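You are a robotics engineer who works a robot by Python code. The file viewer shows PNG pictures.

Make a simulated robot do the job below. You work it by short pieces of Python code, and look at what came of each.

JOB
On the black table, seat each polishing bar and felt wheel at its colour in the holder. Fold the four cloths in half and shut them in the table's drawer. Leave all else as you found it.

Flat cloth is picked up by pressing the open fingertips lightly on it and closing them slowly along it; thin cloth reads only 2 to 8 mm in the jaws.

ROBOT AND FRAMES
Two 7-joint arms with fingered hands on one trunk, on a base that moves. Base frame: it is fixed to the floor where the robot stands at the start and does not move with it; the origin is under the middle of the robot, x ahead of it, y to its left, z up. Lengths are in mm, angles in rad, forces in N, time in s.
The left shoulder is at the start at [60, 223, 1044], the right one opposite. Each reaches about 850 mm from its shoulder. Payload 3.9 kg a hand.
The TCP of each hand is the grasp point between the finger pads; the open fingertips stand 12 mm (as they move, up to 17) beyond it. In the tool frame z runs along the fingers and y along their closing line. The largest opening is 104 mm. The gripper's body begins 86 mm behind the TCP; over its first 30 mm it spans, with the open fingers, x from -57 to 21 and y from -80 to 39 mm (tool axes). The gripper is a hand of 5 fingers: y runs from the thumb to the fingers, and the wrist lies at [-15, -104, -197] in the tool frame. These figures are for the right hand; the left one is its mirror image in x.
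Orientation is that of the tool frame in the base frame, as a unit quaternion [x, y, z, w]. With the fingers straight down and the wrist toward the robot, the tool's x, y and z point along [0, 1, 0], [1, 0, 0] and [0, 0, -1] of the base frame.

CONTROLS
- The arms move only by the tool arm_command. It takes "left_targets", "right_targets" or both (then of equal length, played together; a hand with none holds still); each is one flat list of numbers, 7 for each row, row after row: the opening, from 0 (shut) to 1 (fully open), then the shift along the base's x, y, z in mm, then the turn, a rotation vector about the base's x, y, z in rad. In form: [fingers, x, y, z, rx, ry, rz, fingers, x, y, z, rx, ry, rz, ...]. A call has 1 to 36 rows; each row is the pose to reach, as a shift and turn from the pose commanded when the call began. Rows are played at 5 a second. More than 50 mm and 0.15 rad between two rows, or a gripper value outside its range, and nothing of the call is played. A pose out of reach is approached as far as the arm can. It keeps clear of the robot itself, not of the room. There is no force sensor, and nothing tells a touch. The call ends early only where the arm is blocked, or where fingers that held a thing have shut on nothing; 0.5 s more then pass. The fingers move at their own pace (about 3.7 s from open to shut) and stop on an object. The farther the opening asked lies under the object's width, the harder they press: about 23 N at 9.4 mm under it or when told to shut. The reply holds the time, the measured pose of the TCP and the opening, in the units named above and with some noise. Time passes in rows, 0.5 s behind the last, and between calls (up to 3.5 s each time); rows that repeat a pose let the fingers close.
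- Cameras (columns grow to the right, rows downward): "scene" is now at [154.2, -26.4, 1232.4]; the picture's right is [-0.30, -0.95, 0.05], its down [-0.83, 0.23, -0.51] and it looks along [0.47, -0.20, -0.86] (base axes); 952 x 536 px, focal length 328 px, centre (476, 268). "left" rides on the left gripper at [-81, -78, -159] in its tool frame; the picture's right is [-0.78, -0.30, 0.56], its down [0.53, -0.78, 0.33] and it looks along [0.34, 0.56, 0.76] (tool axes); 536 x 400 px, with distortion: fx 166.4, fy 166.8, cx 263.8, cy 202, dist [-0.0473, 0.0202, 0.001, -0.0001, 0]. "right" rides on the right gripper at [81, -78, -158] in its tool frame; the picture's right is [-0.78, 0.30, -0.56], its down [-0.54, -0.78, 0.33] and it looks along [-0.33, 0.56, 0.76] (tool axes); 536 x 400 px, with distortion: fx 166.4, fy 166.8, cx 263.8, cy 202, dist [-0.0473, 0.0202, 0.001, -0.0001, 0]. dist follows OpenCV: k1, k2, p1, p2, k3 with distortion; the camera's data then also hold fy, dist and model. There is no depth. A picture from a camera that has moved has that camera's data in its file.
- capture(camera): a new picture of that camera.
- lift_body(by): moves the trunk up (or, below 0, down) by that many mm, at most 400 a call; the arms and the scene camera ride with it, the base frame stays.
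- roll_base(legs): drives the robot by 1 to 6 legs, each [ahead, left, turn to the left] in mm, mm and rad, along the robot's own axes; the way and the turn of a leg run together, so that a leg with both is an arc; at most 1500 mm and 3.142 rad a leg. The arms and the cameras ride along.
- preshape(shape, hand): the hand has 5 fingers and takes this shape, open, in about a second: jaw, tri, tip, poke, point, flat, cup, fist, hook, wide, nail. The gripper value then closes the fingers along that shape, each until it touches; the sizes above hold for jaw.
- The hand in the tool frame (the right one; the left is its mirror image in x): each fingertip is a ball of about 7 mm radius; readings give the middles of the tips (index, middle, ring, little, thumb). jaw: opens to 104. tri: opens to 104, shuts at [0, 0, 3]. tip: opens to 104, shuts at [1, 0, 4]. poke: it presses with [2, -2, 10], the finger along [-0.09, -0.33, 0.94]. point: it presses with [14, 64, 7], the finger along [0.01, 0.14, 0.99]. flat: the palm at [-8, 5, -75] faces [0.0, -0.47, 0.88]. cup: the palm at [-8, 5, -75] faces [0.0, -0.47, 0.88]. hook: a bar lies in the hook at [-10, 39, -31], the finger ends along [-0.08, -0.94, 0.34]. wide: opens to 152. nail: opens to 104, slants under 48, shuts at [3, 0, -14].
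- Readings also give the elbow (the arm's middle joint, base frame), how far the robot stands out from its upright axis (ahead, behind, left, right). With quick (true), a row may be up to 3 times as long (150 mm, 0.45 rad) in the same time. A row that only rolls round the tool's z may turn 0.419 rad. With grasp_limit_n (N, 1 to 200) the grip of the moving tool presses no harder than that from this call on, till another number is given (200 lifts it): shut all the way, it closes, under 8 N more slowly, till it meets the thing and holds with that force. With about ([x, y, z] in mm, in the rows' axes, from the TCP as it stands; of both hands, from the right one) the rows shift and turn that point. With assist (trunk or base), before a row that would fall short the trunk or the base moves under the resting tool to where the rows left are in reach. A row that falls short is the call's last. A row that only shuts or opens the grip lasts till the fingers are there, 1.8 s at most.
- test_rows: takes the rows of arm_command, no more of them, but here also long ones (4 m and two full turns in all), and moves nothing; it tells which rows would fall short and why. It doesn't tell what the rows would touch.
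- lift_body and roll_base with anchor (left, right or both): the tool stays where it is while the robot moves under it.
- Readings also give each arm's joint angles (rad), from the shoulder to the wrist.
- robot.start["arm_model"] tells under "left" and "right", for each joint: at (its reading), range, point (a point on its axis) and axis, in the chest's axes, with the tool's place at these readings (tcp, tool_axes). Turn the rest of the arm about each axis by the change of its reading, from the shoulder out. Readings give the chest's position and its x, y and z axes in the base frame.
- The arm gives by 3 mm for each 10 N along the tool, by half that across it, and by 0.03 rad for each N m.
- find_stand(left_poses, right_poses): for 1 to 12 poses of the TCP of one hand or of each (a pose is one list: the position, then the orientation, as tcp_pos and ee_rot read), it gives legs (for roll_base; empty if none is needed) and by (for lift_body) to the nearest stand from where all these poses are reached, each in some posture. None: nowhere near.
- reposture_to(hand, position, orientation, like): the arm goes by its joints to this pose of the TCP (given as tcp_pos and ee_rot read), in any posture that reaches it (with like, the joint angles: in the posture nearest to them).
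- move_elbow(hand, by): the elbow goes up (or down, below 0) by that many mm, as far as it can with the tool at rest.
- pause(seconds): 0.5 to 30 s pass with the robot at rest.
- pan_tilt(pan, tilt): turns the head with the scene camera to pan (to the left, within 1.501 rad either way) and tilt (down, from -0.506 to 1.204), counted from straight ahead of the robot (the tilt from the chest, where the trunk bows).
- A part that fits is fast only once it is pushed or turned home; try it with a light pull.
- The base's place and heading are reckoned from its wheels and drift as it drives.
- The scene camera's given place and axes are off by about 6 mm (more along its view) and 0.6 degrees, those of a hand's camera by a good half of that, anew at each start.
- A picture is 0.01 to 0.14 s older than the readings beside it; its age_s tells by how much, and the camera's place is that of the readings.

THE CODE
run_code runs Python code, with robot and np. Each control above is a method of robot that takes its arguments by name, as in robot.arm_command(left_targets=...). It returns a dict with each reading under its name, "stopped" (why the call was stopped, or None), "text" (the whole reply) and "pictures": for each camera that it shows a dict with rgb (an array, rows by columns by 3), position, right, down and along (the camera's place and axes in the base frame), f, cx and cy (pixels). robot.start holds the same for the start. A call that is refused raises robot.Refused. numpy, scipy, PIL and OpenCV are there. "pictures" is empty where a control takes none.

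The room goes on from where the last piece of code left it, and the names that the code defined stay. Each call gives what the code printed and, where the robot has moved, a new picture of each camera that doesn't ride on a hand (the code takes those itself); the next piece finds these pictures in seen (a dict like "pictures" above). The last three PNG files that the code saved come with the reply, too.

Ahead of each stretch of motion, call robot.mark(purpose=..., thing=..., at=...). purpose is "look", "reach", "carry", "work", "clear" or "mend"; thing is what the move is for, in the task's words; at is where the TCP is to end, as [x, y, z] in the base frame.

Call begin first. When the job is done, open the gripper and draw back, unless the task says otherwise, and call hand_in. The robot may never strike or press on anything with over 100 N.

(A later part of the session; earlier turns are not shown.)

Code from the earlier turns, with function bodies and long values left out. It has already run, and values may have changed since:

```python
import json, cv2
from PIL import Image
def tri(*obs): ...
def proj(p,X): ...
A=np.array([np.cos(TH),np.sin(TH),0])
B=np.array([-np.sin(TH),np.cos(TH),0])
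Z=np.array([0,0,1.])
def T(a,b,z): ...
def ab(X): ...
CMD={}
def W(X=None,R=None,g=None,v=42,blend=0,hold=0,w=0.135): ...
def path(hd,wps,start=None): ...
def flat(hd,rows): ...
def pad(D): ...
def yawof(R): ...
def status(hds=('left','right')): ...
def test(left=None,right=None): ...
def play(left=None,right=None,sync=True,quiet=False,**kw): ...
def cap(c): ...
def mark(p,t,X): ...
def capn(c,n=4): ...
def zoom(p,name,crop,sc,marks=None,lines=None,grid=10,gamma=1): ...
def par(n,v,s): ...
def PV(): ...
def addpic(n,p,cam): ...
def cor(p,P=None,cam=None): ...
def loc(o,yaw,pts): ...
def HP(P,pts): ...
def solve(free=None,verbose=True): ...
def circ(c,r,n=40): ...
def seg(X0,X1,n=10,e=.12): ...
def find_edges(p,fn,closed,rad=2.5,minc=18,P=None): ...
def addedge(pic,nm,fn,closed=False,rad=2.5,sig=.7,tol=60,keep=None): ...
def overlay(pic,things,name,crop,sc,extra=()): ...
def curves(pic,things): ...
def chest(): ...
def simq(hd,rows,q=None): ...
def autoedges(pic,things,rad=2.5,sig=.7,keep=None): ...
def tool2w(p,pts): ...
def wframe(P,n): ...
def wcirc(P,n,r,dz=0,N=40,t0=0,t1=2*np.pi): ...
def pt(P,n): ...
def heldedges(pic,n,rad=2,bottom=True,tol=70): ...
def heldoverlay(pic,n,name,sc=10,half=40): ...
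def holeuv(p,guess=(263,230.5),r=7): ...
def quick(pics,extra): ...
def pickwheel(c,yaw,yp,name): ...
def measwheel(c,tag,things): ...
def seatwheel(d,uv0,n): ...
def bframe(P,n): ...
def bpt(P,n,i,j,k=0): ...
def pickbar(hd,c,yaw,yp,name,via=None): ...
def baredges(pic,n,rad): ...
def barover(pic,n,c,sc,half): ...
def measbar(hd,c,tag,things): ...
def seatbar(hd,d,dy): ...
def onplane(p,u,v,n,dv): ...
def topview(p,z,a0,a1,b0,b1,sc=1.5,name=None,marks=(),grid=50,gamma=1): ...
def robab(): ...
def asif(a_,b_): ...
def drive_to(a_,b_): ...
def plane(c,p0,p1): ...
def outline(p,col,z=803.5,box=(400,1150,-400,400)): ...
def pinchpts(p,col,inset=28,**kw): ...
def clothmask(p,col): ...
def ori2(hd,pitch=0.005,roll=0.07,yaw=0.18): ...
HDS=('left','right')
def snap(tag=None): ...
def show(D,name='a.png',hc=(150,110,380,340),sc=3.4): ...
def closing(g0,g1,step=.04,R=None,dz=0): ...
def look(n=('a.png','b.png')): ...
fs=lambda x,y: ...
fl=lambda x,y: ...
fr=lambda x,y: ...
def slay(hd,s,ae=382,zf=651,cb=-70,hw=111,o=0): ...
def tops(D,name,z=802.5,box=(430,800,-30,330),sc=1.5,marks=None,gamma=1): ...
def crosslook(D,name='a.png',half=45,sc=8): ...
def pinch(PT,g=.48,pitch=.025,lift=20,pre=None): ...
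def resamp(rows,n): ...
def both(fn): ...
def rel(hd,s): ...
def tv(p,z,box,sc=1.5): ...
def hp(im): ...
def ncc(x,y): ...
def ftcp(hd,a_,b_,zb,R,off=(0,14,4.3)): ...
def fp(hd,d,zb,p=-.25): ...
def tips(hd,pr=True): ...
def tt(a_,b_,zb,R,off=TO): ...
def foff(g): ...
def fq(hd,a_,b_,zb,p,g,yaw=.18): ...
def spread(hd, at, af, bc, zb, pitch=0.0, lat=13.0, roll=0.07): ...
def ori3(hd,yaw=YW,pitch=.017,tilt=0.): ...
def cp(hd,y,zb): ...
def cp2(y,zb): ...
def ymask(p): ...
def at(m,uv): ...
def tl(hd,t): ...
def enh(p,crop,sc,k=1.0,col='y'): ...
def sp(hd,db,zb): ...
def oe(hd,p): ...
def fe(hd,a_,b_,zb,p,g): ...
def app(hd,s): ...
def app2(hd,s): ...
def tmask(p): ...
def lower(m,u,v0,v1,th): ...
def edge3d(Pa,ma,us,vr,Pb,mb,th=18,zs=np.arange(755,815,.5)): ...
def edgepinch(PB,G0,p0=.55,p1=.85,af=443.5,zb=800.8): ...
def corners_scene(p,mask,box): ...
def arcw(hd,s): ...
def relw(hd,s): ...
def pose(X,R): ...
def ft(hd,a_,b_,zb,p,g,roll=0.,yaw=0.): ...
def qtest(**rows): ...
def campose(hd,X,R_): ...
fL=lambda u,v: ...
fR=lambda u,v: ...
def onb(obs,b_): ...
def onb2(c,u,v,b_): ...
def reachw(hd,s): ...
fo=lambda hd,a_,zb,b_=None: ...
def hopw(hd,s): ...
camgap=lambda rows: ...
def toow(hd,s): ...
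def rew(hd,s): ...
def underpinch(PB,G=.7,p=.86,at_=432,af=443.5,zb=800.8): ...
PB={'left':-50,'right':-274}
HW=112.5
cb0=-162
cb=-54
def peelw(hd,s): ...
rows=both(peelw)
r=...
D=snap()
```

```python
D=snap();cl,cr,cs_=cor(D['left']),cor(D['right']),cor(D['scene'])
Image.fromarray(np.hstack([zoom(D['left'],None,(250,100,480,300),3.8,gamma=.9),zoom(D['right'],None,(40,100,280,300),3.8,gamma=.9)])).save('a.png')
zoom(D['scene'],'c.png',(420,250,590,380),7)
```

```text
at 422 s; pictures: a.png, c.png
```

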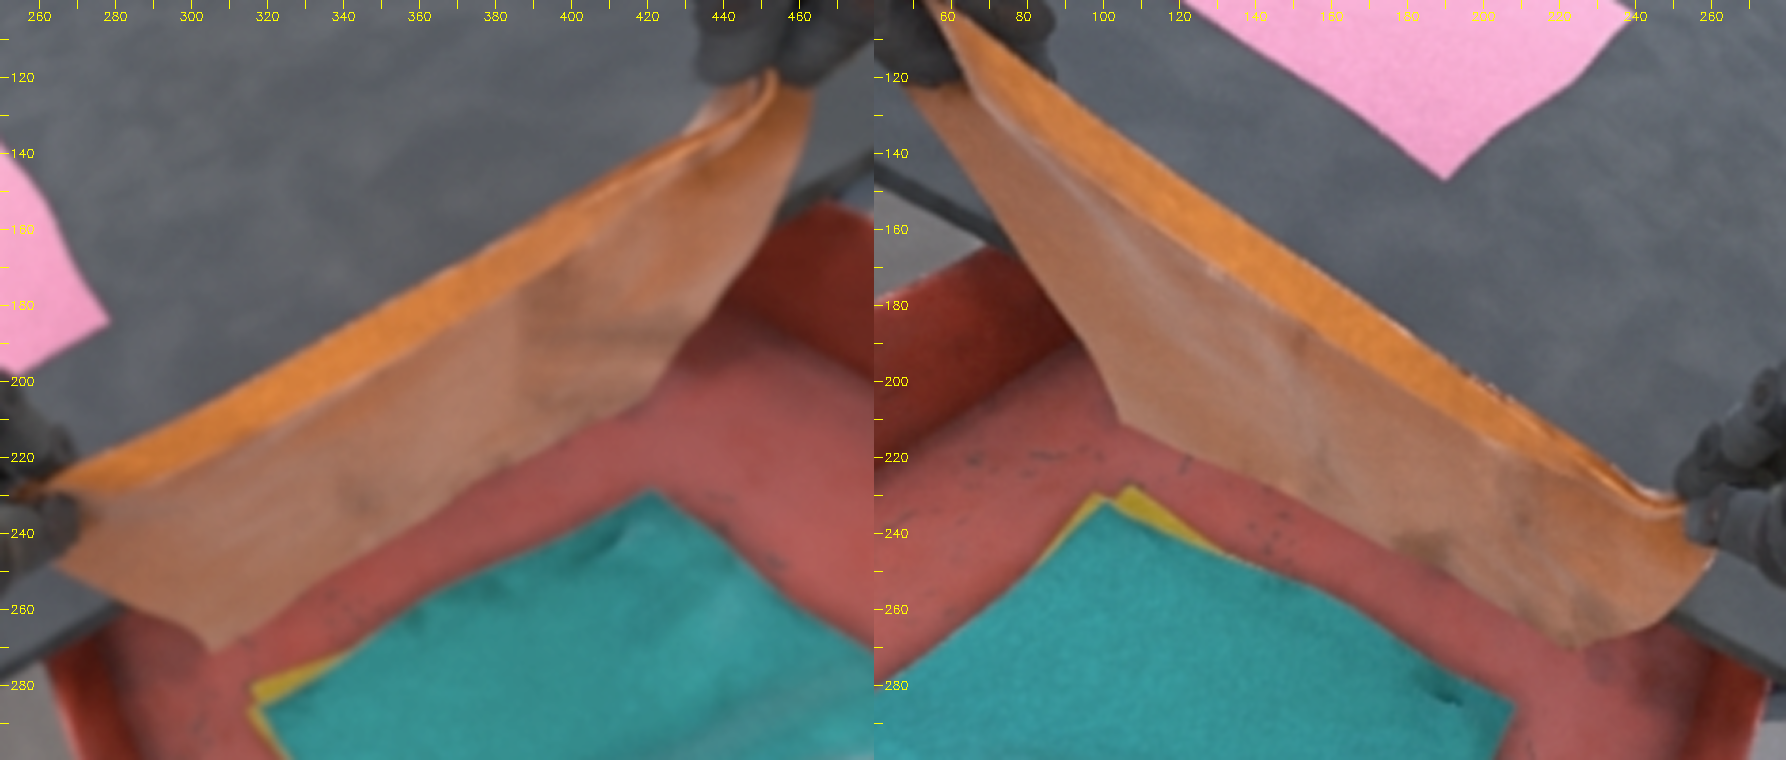

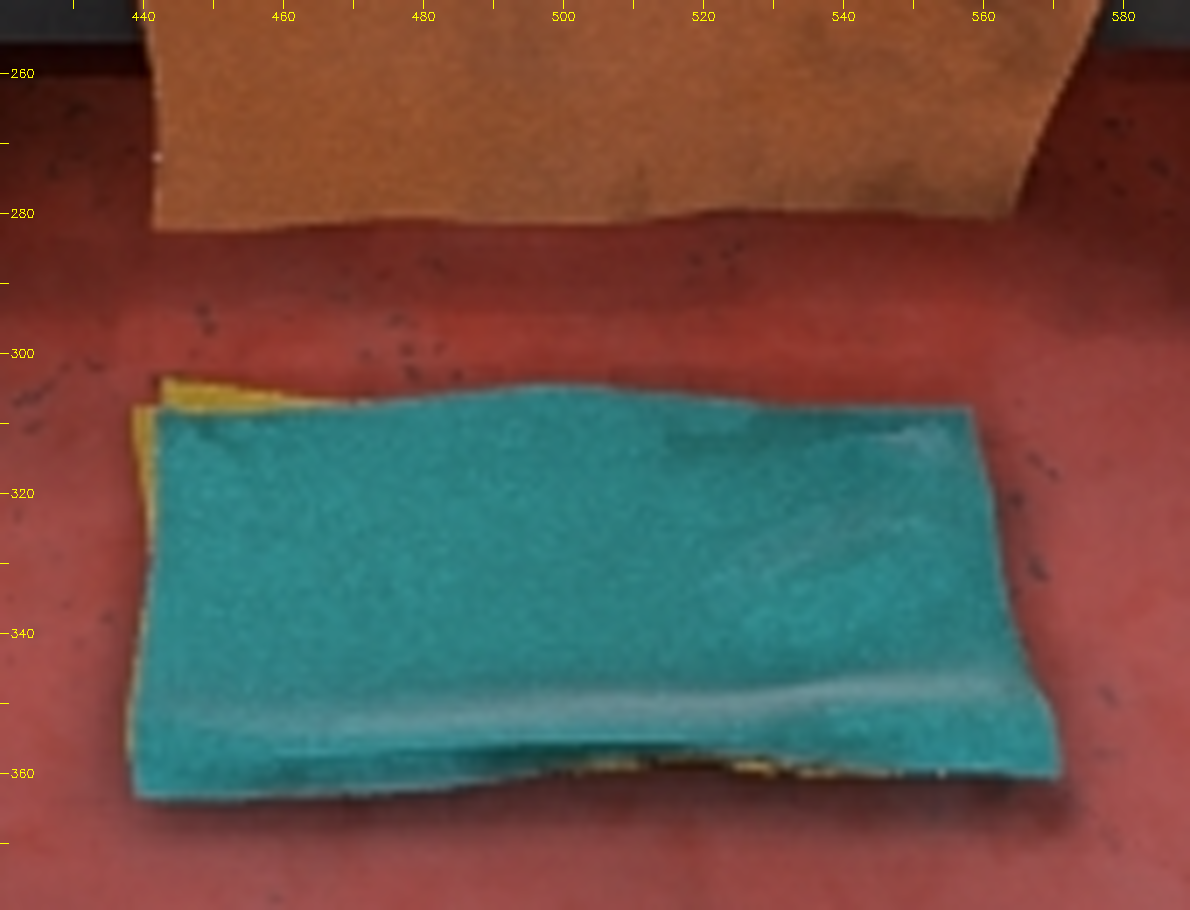

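```python
for nm,obs in(('L tail',((cl,305.5,272),(cr,104,211),(cs_,441.5,282.5))),('R tail',((cl,419,205),(cr,223,270),(cs_,564.5,280.5))),('teal L',((cl,318.5,285.5),(cr,99.5,232),(cs_,442,308))),('teal R',((cl,421.5,228.5),(cr,208,286),(cs_,558.5,308)))):
    X,e=tri(*obs);print(nm,ab(X),e)
```

```text
L tail [418.6  77.8 713.6] [0.8, 0.8, 0.3]
R tail [ 424.6 -192.1  716.5] [1.0, 2.0, 1.2]
teal L [388.9  77.9 653.3] [2.2, 0.8, 1.5]
teal R [ 391.4 -187.6  652.4] [0.8, 1.0, 0.7]
at 422 s; pictures: none, as the robot has not moved
```

```python
def layw(hd,s):
    b_=cb+s*HW;dz=0 if s>0 else -2.5
    w=[W(T(433,b_,914+dz),oe(hd,.0),v=20,blend=15),W(T(397,b_,896+dz),oe(hd,-.04),v=14,blend=15),W(T(347,b_,878+dz),oe(hd,-.12),v=15,blend=20),W(T(286,b_,830+dz),oe(hd,-.22),v=18,blend=25),W(T(241,b_,760+dz),oe(hd,-.28),v=18)]
    return w
rows=both(layw)
def arcw(hd,s):
    b_=cb+s*HW
    return [W(T(255+r*np.sin(t),b_,661+r*np.cos(t)),oe(hd,-.28),v=16,blend=25) for r,t in zip([90,86],np.radians([15,40]))]+[W(T(331,b_,700),oe(hd,-.27),v=14)]
rows={hd:rows[hd]+resamp(path(hd,arcw(hd,1 if hd=='left' else -1),start=rows[hd][-1]),8) for hd in HDS}
if 'every row' in test(**rows):
    mark('work','orange cloth',rows['left'][-1][0])
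    r=play(**rows,sync=False)
D=snap()
Image.fromarray(np.hstack([cv2.resize(D[c]['rgb'],None,fx=1.6,fy=1.6,interpolation=cv2.INTER_CUBIC) for c in('left','right')])).save('b.png')
tops(D,'c.png',z=660,box=(200,440,-240,120),sc=1.6)
crosslook(D,'a.png',sc=7)
```

```text
26 rows: every row is in reach
left fingertips at the last pose, as now bent (base frame): [[336.0, -3.0, 697.0], [339.0, 17.0, 695.0], [356.0, 37.0, 760.0], [359.0, 49.0, 763.0], [331.0, 8.0, 699.0]]
right fingertips at the last pose, as now bent (base frame): [[304.0, -209.0, 696.0], [303.0, -225.0, 692.0], [309.0, -253.0, 760.0], [308.0, -265.0, 762.0], [294.0, -217.0, 697.0]]
left: abz [331.1  57.3 699.2] yaw -0.083 zaxis [-0.269 -0.132 -0.954] gap 0.0 q [0.939, 0.55, -1.347, 1.806, 0.648, -1.257, 1.23] elbow [155.3 381.6 935. ] t 427.7
   meas-cmd [ 0.1 -1.2 -0.8] 0.0091
right: abz [ 331.7 -167.2  699.3] yaw 0.081 zaxis [-0.266  0.142 -0.953] gap 0.0 q [0.833, 0.86, -1.211, 1.89, 0.75, -1.112, 1.037] elbow [ 100.8 -455.8  959. ] t 427.7
   meas-cmd [ 0.7 -0.7 -0.7] 0.0036
at 428 s; pictures: scene, b.png, c.png, a.png
```

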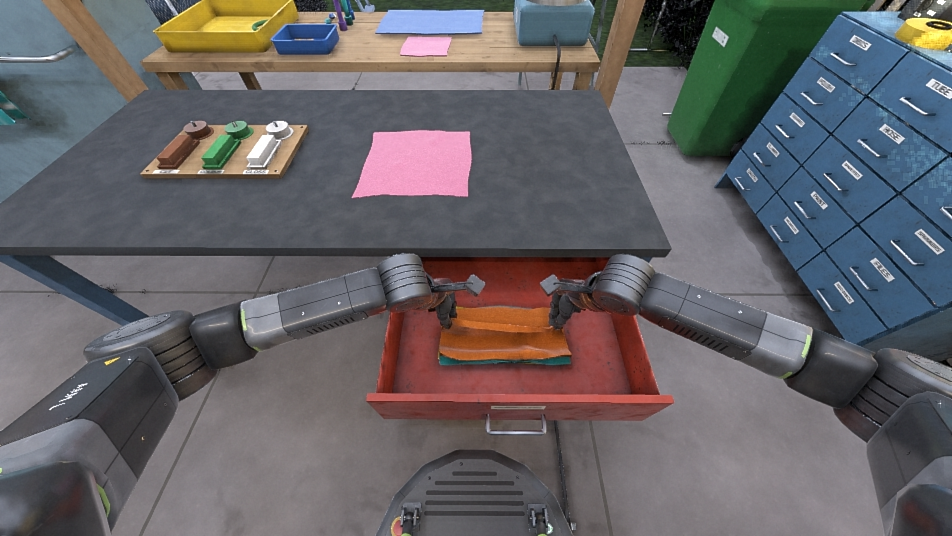

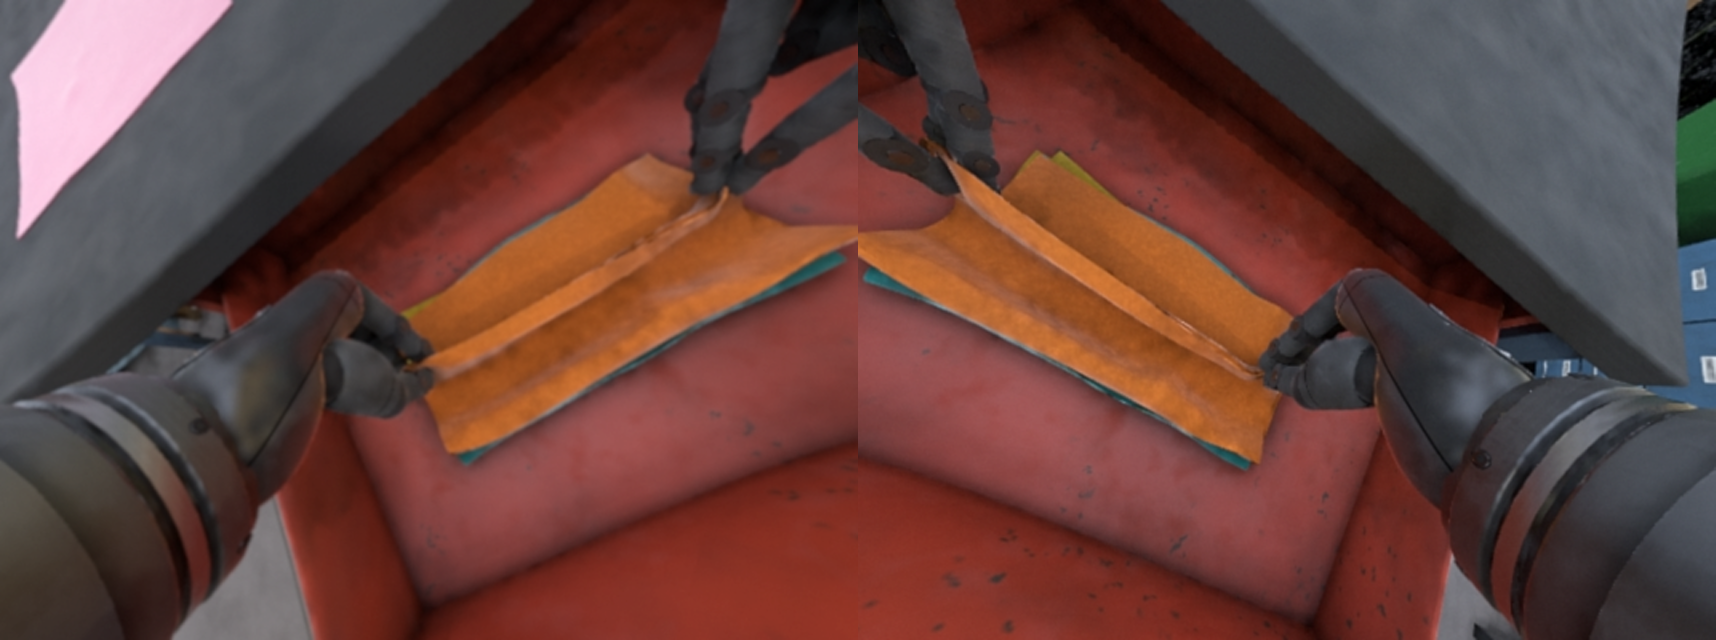

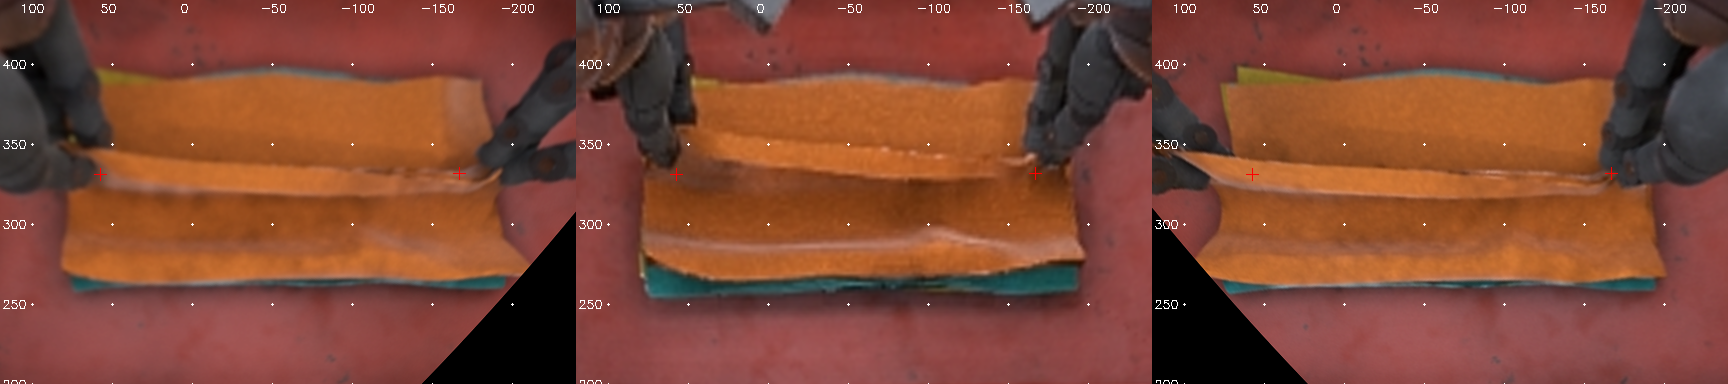

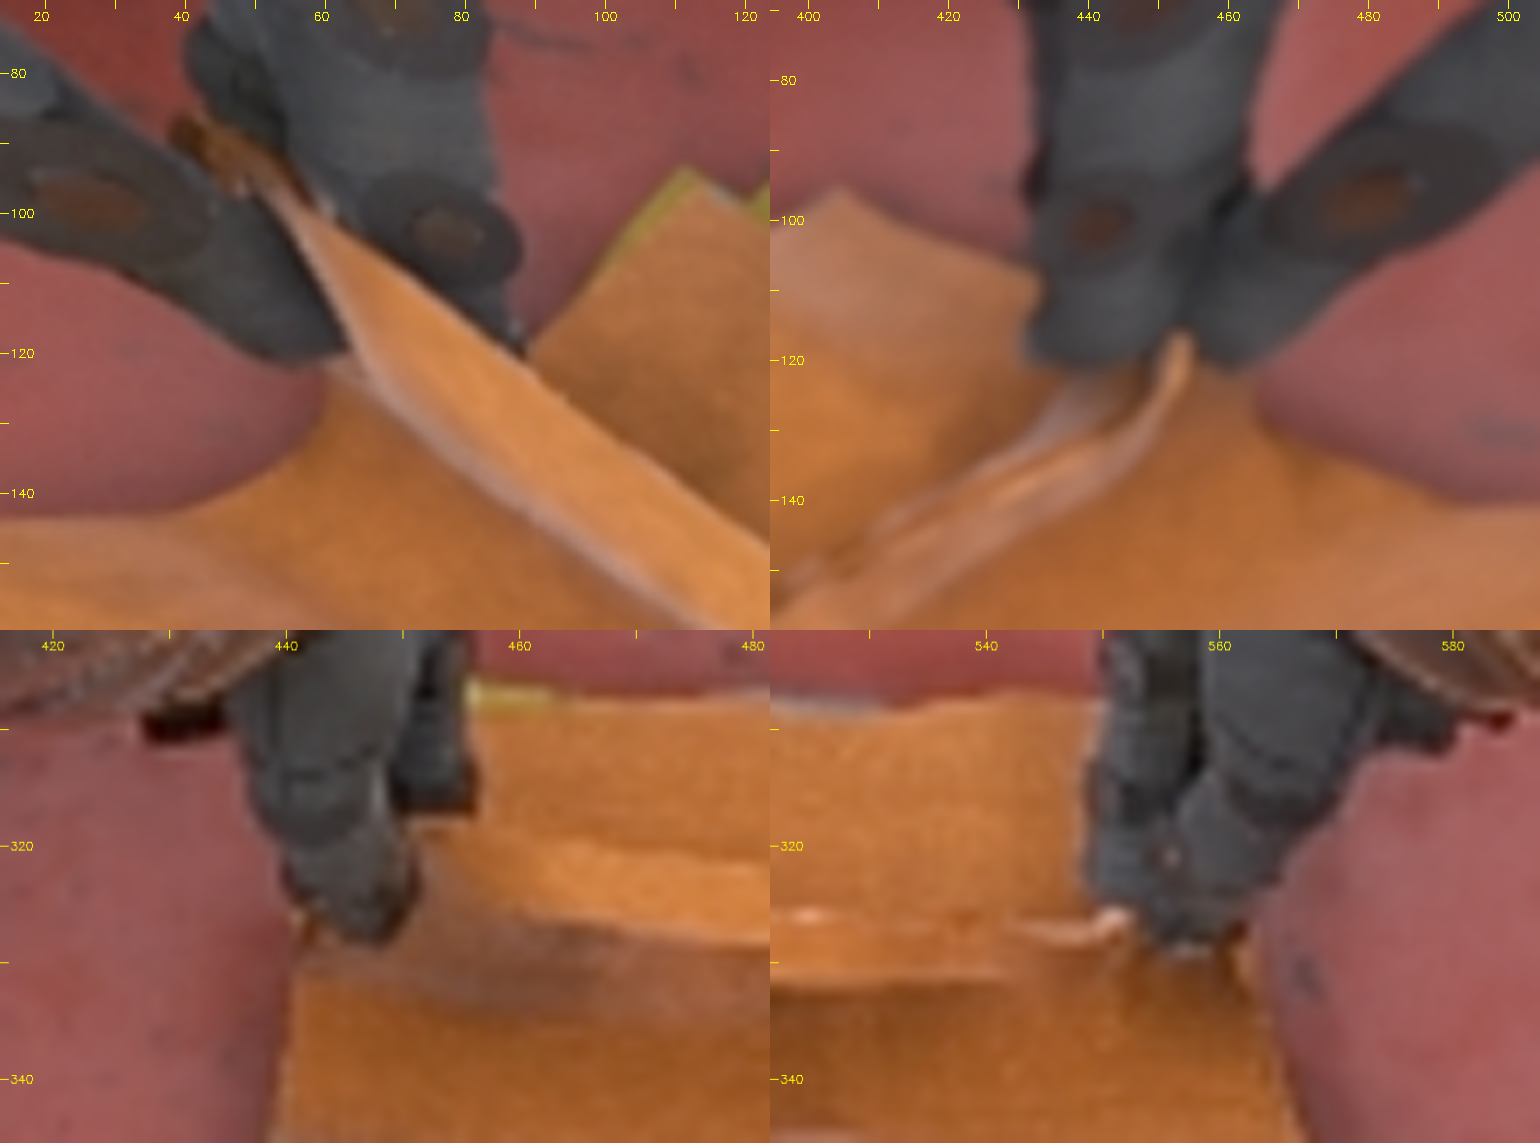

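```python
def sideview(p,b_,a0=220,a1=430,z0=635,z1=740,sc=4,gamma=.8):
    zz,aa=np.meshgrid(z1-np.arange(int((z1-z0)*sc))/sc,a0+np.arange(int((a1-a0)*sc))/sc,indexing='ij')
    X=aa[...,None]*A+b_*B+zz[...,None]*Z;uv=proj(cor(p),X.reshape(-1,3)).reshape(*aa.shape,2).astype(np.float32)
    im=cv2.remap(p['rgb'],uv[...,0],uv[...,1],cv2.INTER_CUBIC);im=(255*(im/255.)**gamma).astype(np.uint8)
    for a_ in range(a0+10,a1,20):
        cv2.putText(im,str(a_),(int((a_-a0)*sc)-12,12),0,.4,(255,255,255),1)
        for z_ in range(z0+5,z1,10):cv2.circle(im,(int((a_-a0)*sc),int((z1-z_)*sc)),1,(255,255,255),-1)
    for z_ in range(z0+5,z1,10):cv2.putText(im,str(z_),(2,int((z1-z_)*sc)+4),0,.4,(255,255,255),1)
    return im
Image.fromarray(np.vstack([np.hstack([sideview(D['right'],77),sideview(D['left'],-191)]),np.hstack([sideview(D['left'],77),sideview(D['scene'],-191)])])).save('a.png')
```

```text
at 428 s; pictures: a.png
```

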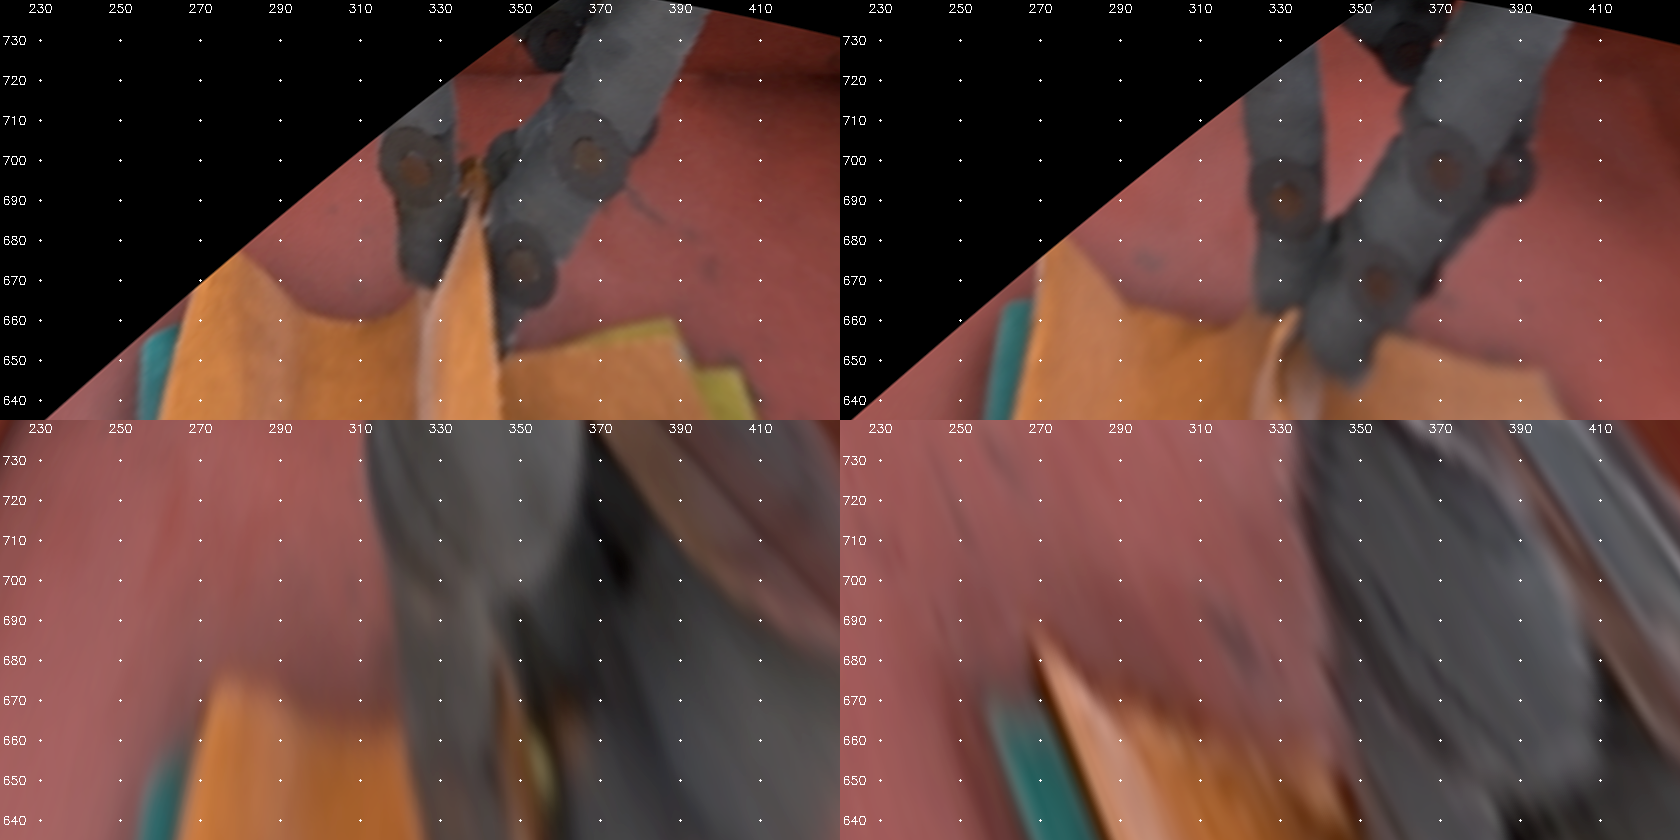

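```python
def relw(hd,s):
    b_=cb+s*HW
    return [W(T(341,b_,694),oe(hd,-.28),0,v=10,blend=6),W(T(348,b_,685),oe(hd,-.3),0,v=10),W(T(350,b_,684),oe(hd,-.3),.3,v=10,hold=3),W(T(373,b_,682),oe(hd,-.18),.3,v=7,blend=6),W(T(377,b_,708),oe(hd,-.08),.3,v=12,blend=10),W(T(358,b_+s*6,770),oe(hd,.0),.3,v=28)]
rows=both(relw)
if 'every row' in test(**rows):
    mark('clear','orange cloth',rows['left'][-1][0])
    r=play(**rows,sync=False)
D=snap()
tops(D,'c.png',z=662,box=(200,440,-240,120),sc=1.6)
def cornerlook(D,name,z=662,a_=378,bs=(62,-178),k=1.3):
    ims=[]
    for c in('left','right'):
        row=[]
        for X in (T(a_,bs[0],z),T(a_,bs[1],z)):
            u,v=proj(cor(D[c]),X)[0];u=int(np.clip(u,45,491));v=int(np.clip(v,36,364))
            row.append(enh(D[c],(u-45,v-36,u+45,v+36),8,k=k))
        ims.append(np.hstack(row))
    Image.fromarray(np.vstack(ims)).save(name)
cornerlook(D,'a.png')
```

```text
15 rows: every row is in reach
left fingertips at the last pose, as now bent (base frame): [[364.0, -2.0, 767.0], [368.0, 19.0, 765.0], [367.0, 41.0, 832.0], [369.0, 53.0, 835.0], [359.0, 10.0, 768.0]]
right fingertips at the last pose, as now bent (base frame): [[330.0, -219.0, 767.0], [331.0, -236.0, 764.0], [318.0, -260.0, 832.0], [317.0, -273.0, 834.0], [321.0, -227.0, 766.0]]
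left: abz [358.1  64.2 770.3] yaw -0.080 zaxis [-0.    -0.136 -0.991] gap 31.7 q [0.972, 0.616, -1.309, 2.011, 0.426, -1.316, 1.307] elbow [153.3 400.5 949. ] t 431.9
   meas-cmd [ 0.1 -0.3  0.3] 0.0041
right: abz [ 358.3 -172.3  769.3] yaw 0.078 zaxis [ 0.     0.139 -0.99 ] gap 32.8 q [0.84, 0.948, -1.145, 2.084, 0.538, -1.107, 1.143] elbow [  87.7 -475.1  977. ] t 431.9
   meas-cmd [ 0.3  0.2 -0.7] 0.0012
at 432 s; pictures: scene, c.png, a.png
```

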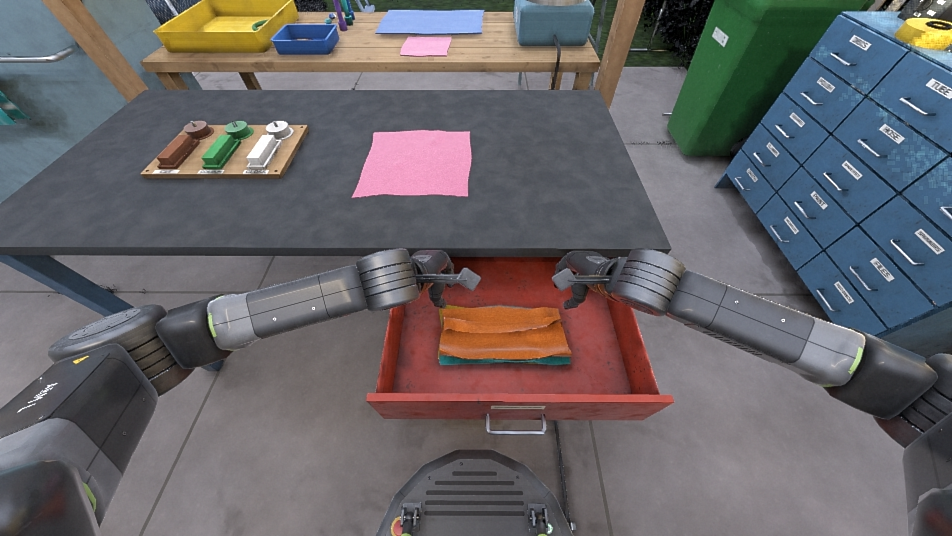

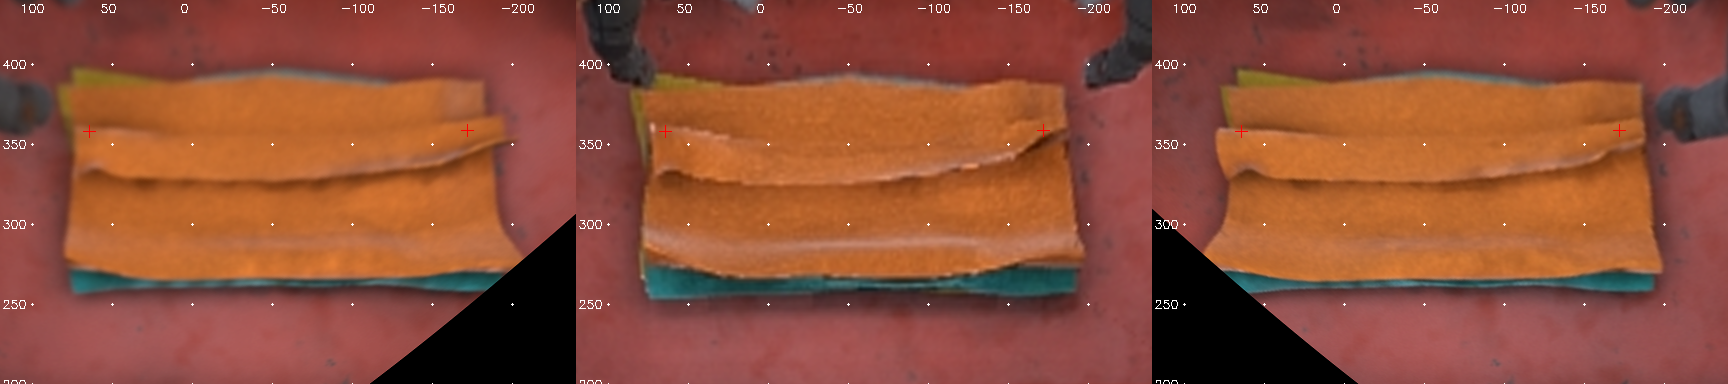

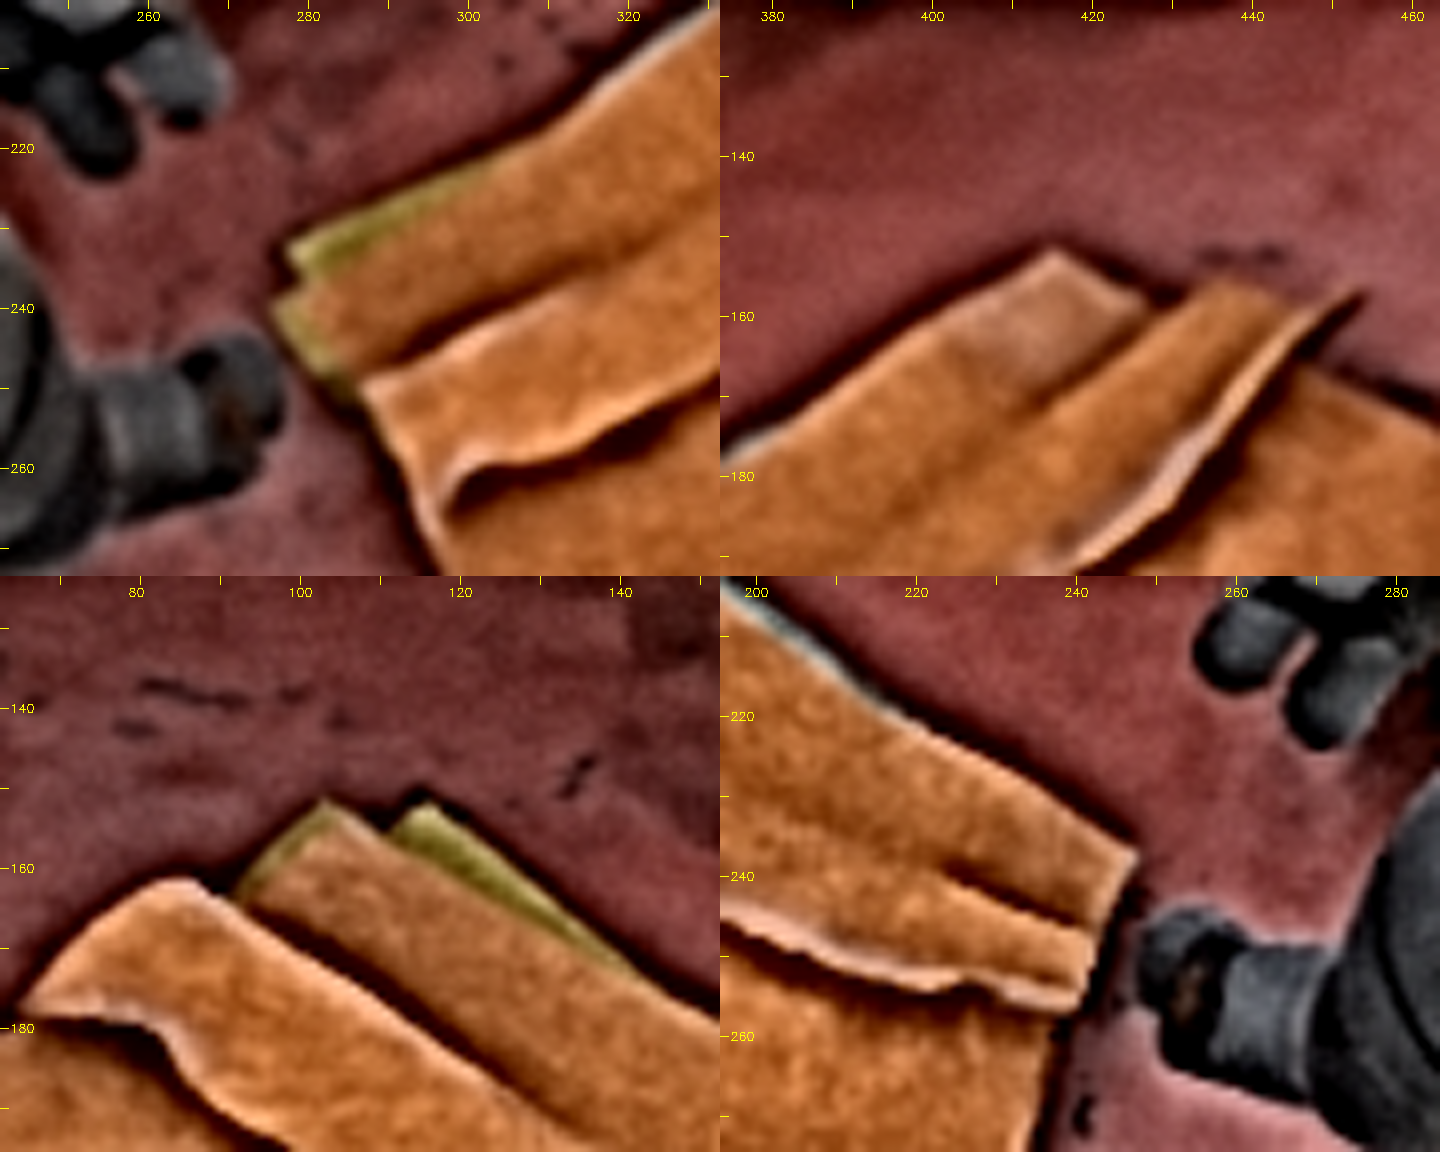

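```python
D={c:capn(c,6) for c in('left','scene','right')}
for c in D:D[c]['cam']=c
Image.fromarray(np.vstack([np.hstack([sideview(D['right'],75,250,410,635,705,5.2),sideview(D['left'],-189,250,410,635,705,5.2)])])).save('a.png')
Image.fromarray(np.hstack([zoom(D['right'],None,(30,140,150,230),7.5,gamma=.9),zoom(D['left'],None,(380,135,500,225),7.5,gamma=.9)])).save('b.png')
zoom(D['scene'],'c.png',(430,295,580,370),11,gamma=.9)
```

```text
at 432 s; pictures: a.png, b.png, c.png
```

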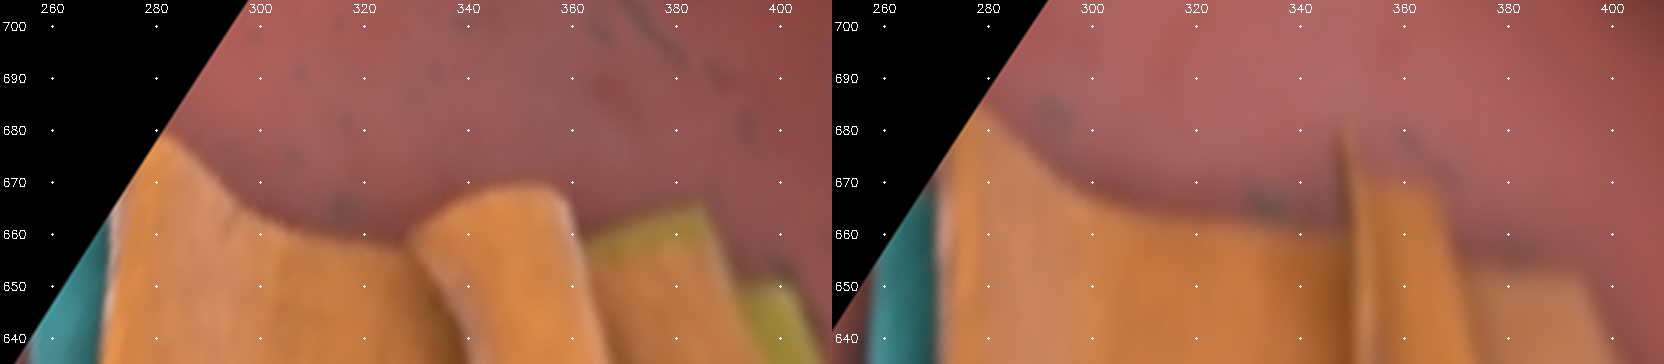

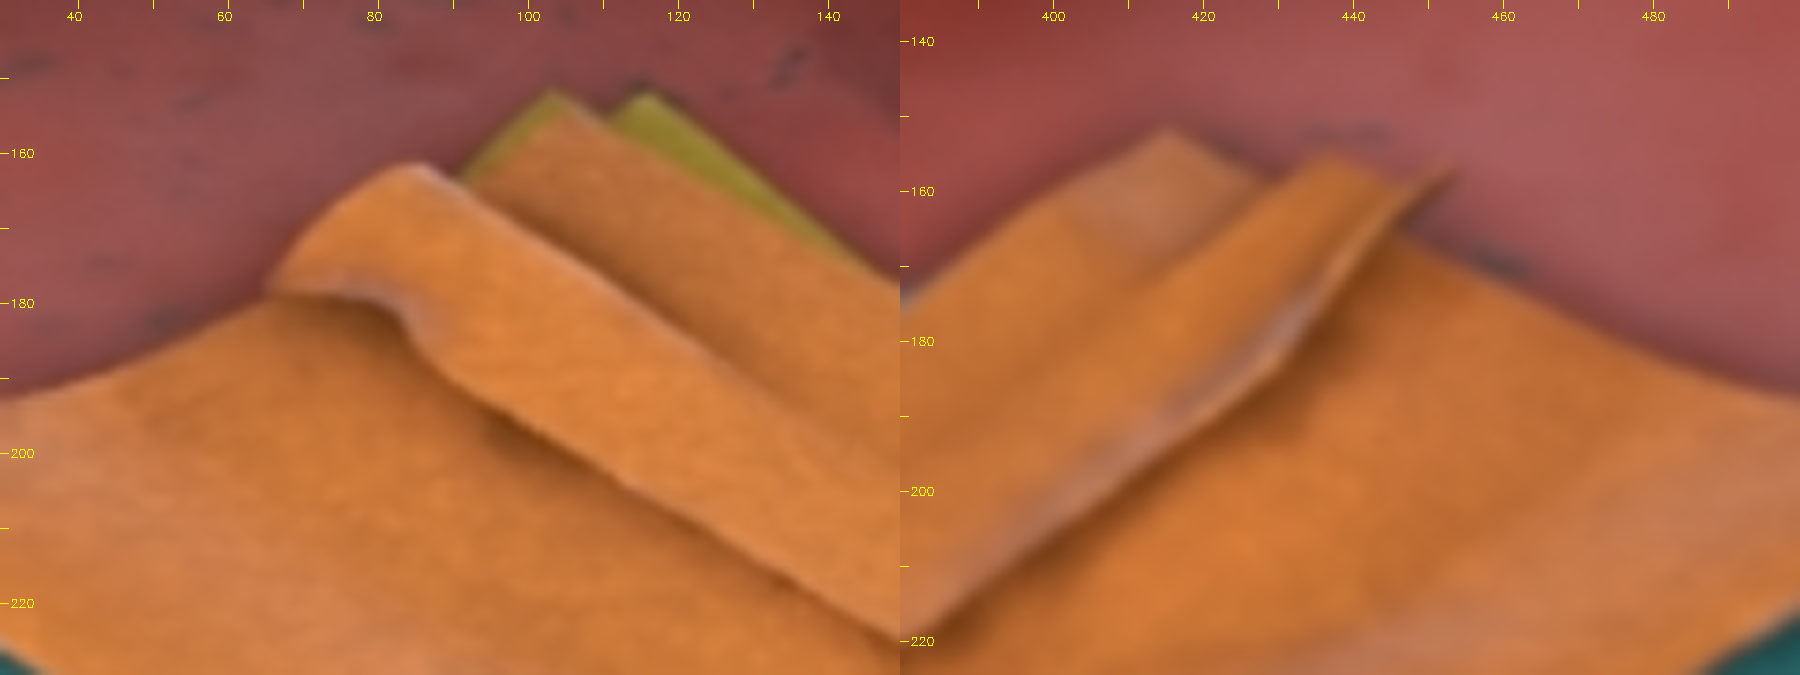

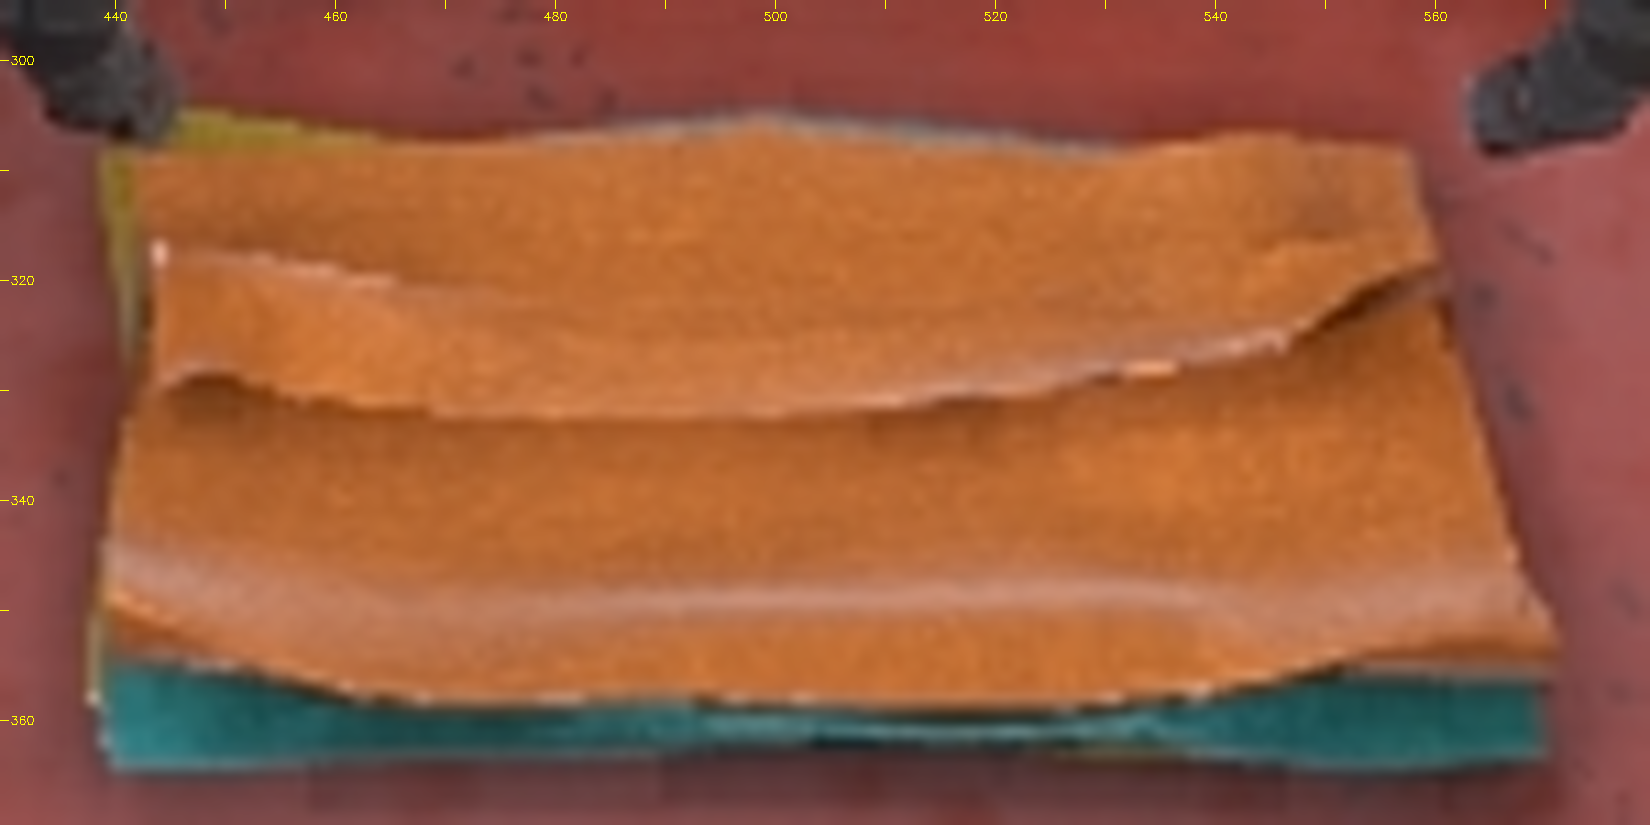

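```python
Rp=ori2('right',0.0,-.03,.45)
fp=lambda a_,b_,zb:T(a_,b_,zb+7)-Rp@np.array([0,7,4.])
rr=path('right',[W(fp(330,-181,705),Rp,0,v=18,blend=10,w=.09),W(fp(328,-181,665.5),v=11,blend=3),W(fp(360,-181,665.5),v=7,blend=8),W(fp(353,-150,665.5),v=8,blend=8),W(fp(348,-110,665.5),v=8)])
ll=path('left',[W(T(362,110,830),None,.3,v=30,blend=25),W(T(385,200,860),ori2('left',-.07,0.,.1),.3,v=30)])
if 'every row' in test(left=ll,right=rr):
    mark('mend','orange cloth',rr[-1][0])
    r=play(left=ll,right=rr,sync=False)
tips('right')
D=snap()
tops(D,'c.png',z=664,box=(220,440,-240,120),sc=1.6)
Image.fromarray(np.hstack([zoom(D['left'],None,(300,120,500,300),4.4,gamma=.9),zoom(D['right'],None,(100,110,320,290),4.4,gamma=.9)])).save('b.png')
```

```text
22 rows: every row is in reach
left fingertips at the last pose, as now bent (base frame): [[432.0, 122.0, 854.0], [436.0, 139.0, 854.0], [416.0, 162.0, 916.0], [418.0, 173.0, 922.0], [390.0, 142.0, 858.0]]
right fingertips at the last pose, as now bent (base frame): [[339.0, -151.0, 672.0], [344.0, -168.0, 672.0], [320.0, -190.0, 732.0], [323.0, -202.0, 739.0], [297.0, -173.0, 674.0]]
left: abz [385.5 200.8 859.8] yaw -0.103 zaxis [-0.072  0.002 -0.997] gap 31.7 q [1.196, 0.92, -1.194, 2.039, 0.864, -1.351, 0.965] elbow [ 128.   475.4 1032. ] t 437.4
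   meas-cmd [ 0.5  0.8 -0.2] 0.0042
right: abz [ 341.7 -112.5  676.3] yaw 0.443 zaxis [-0.001 -0.029 -1.   ] gap 0.0 q [0.808, 0.745, -1.332, 1.89, 0.394, -0.977, 0.86] elbow [ 112.4 -427.6  933. ] t 437.4
   meas-cmd [ 0.   0.4 -0.3] 0.0068
right tool [[10.0, 3.8, 3.9], [-10.5, 3.0, 3.4], [-0.5, -2.6, 1.5]] abz [[340.9, -101.9, 672.1], [348.9, -120.8, 673.1], [339.6, -114.1, 674.8]] err [ 0.   0.4 -0.3]
at 437 s; pictures: scene, c.png, b.png
```

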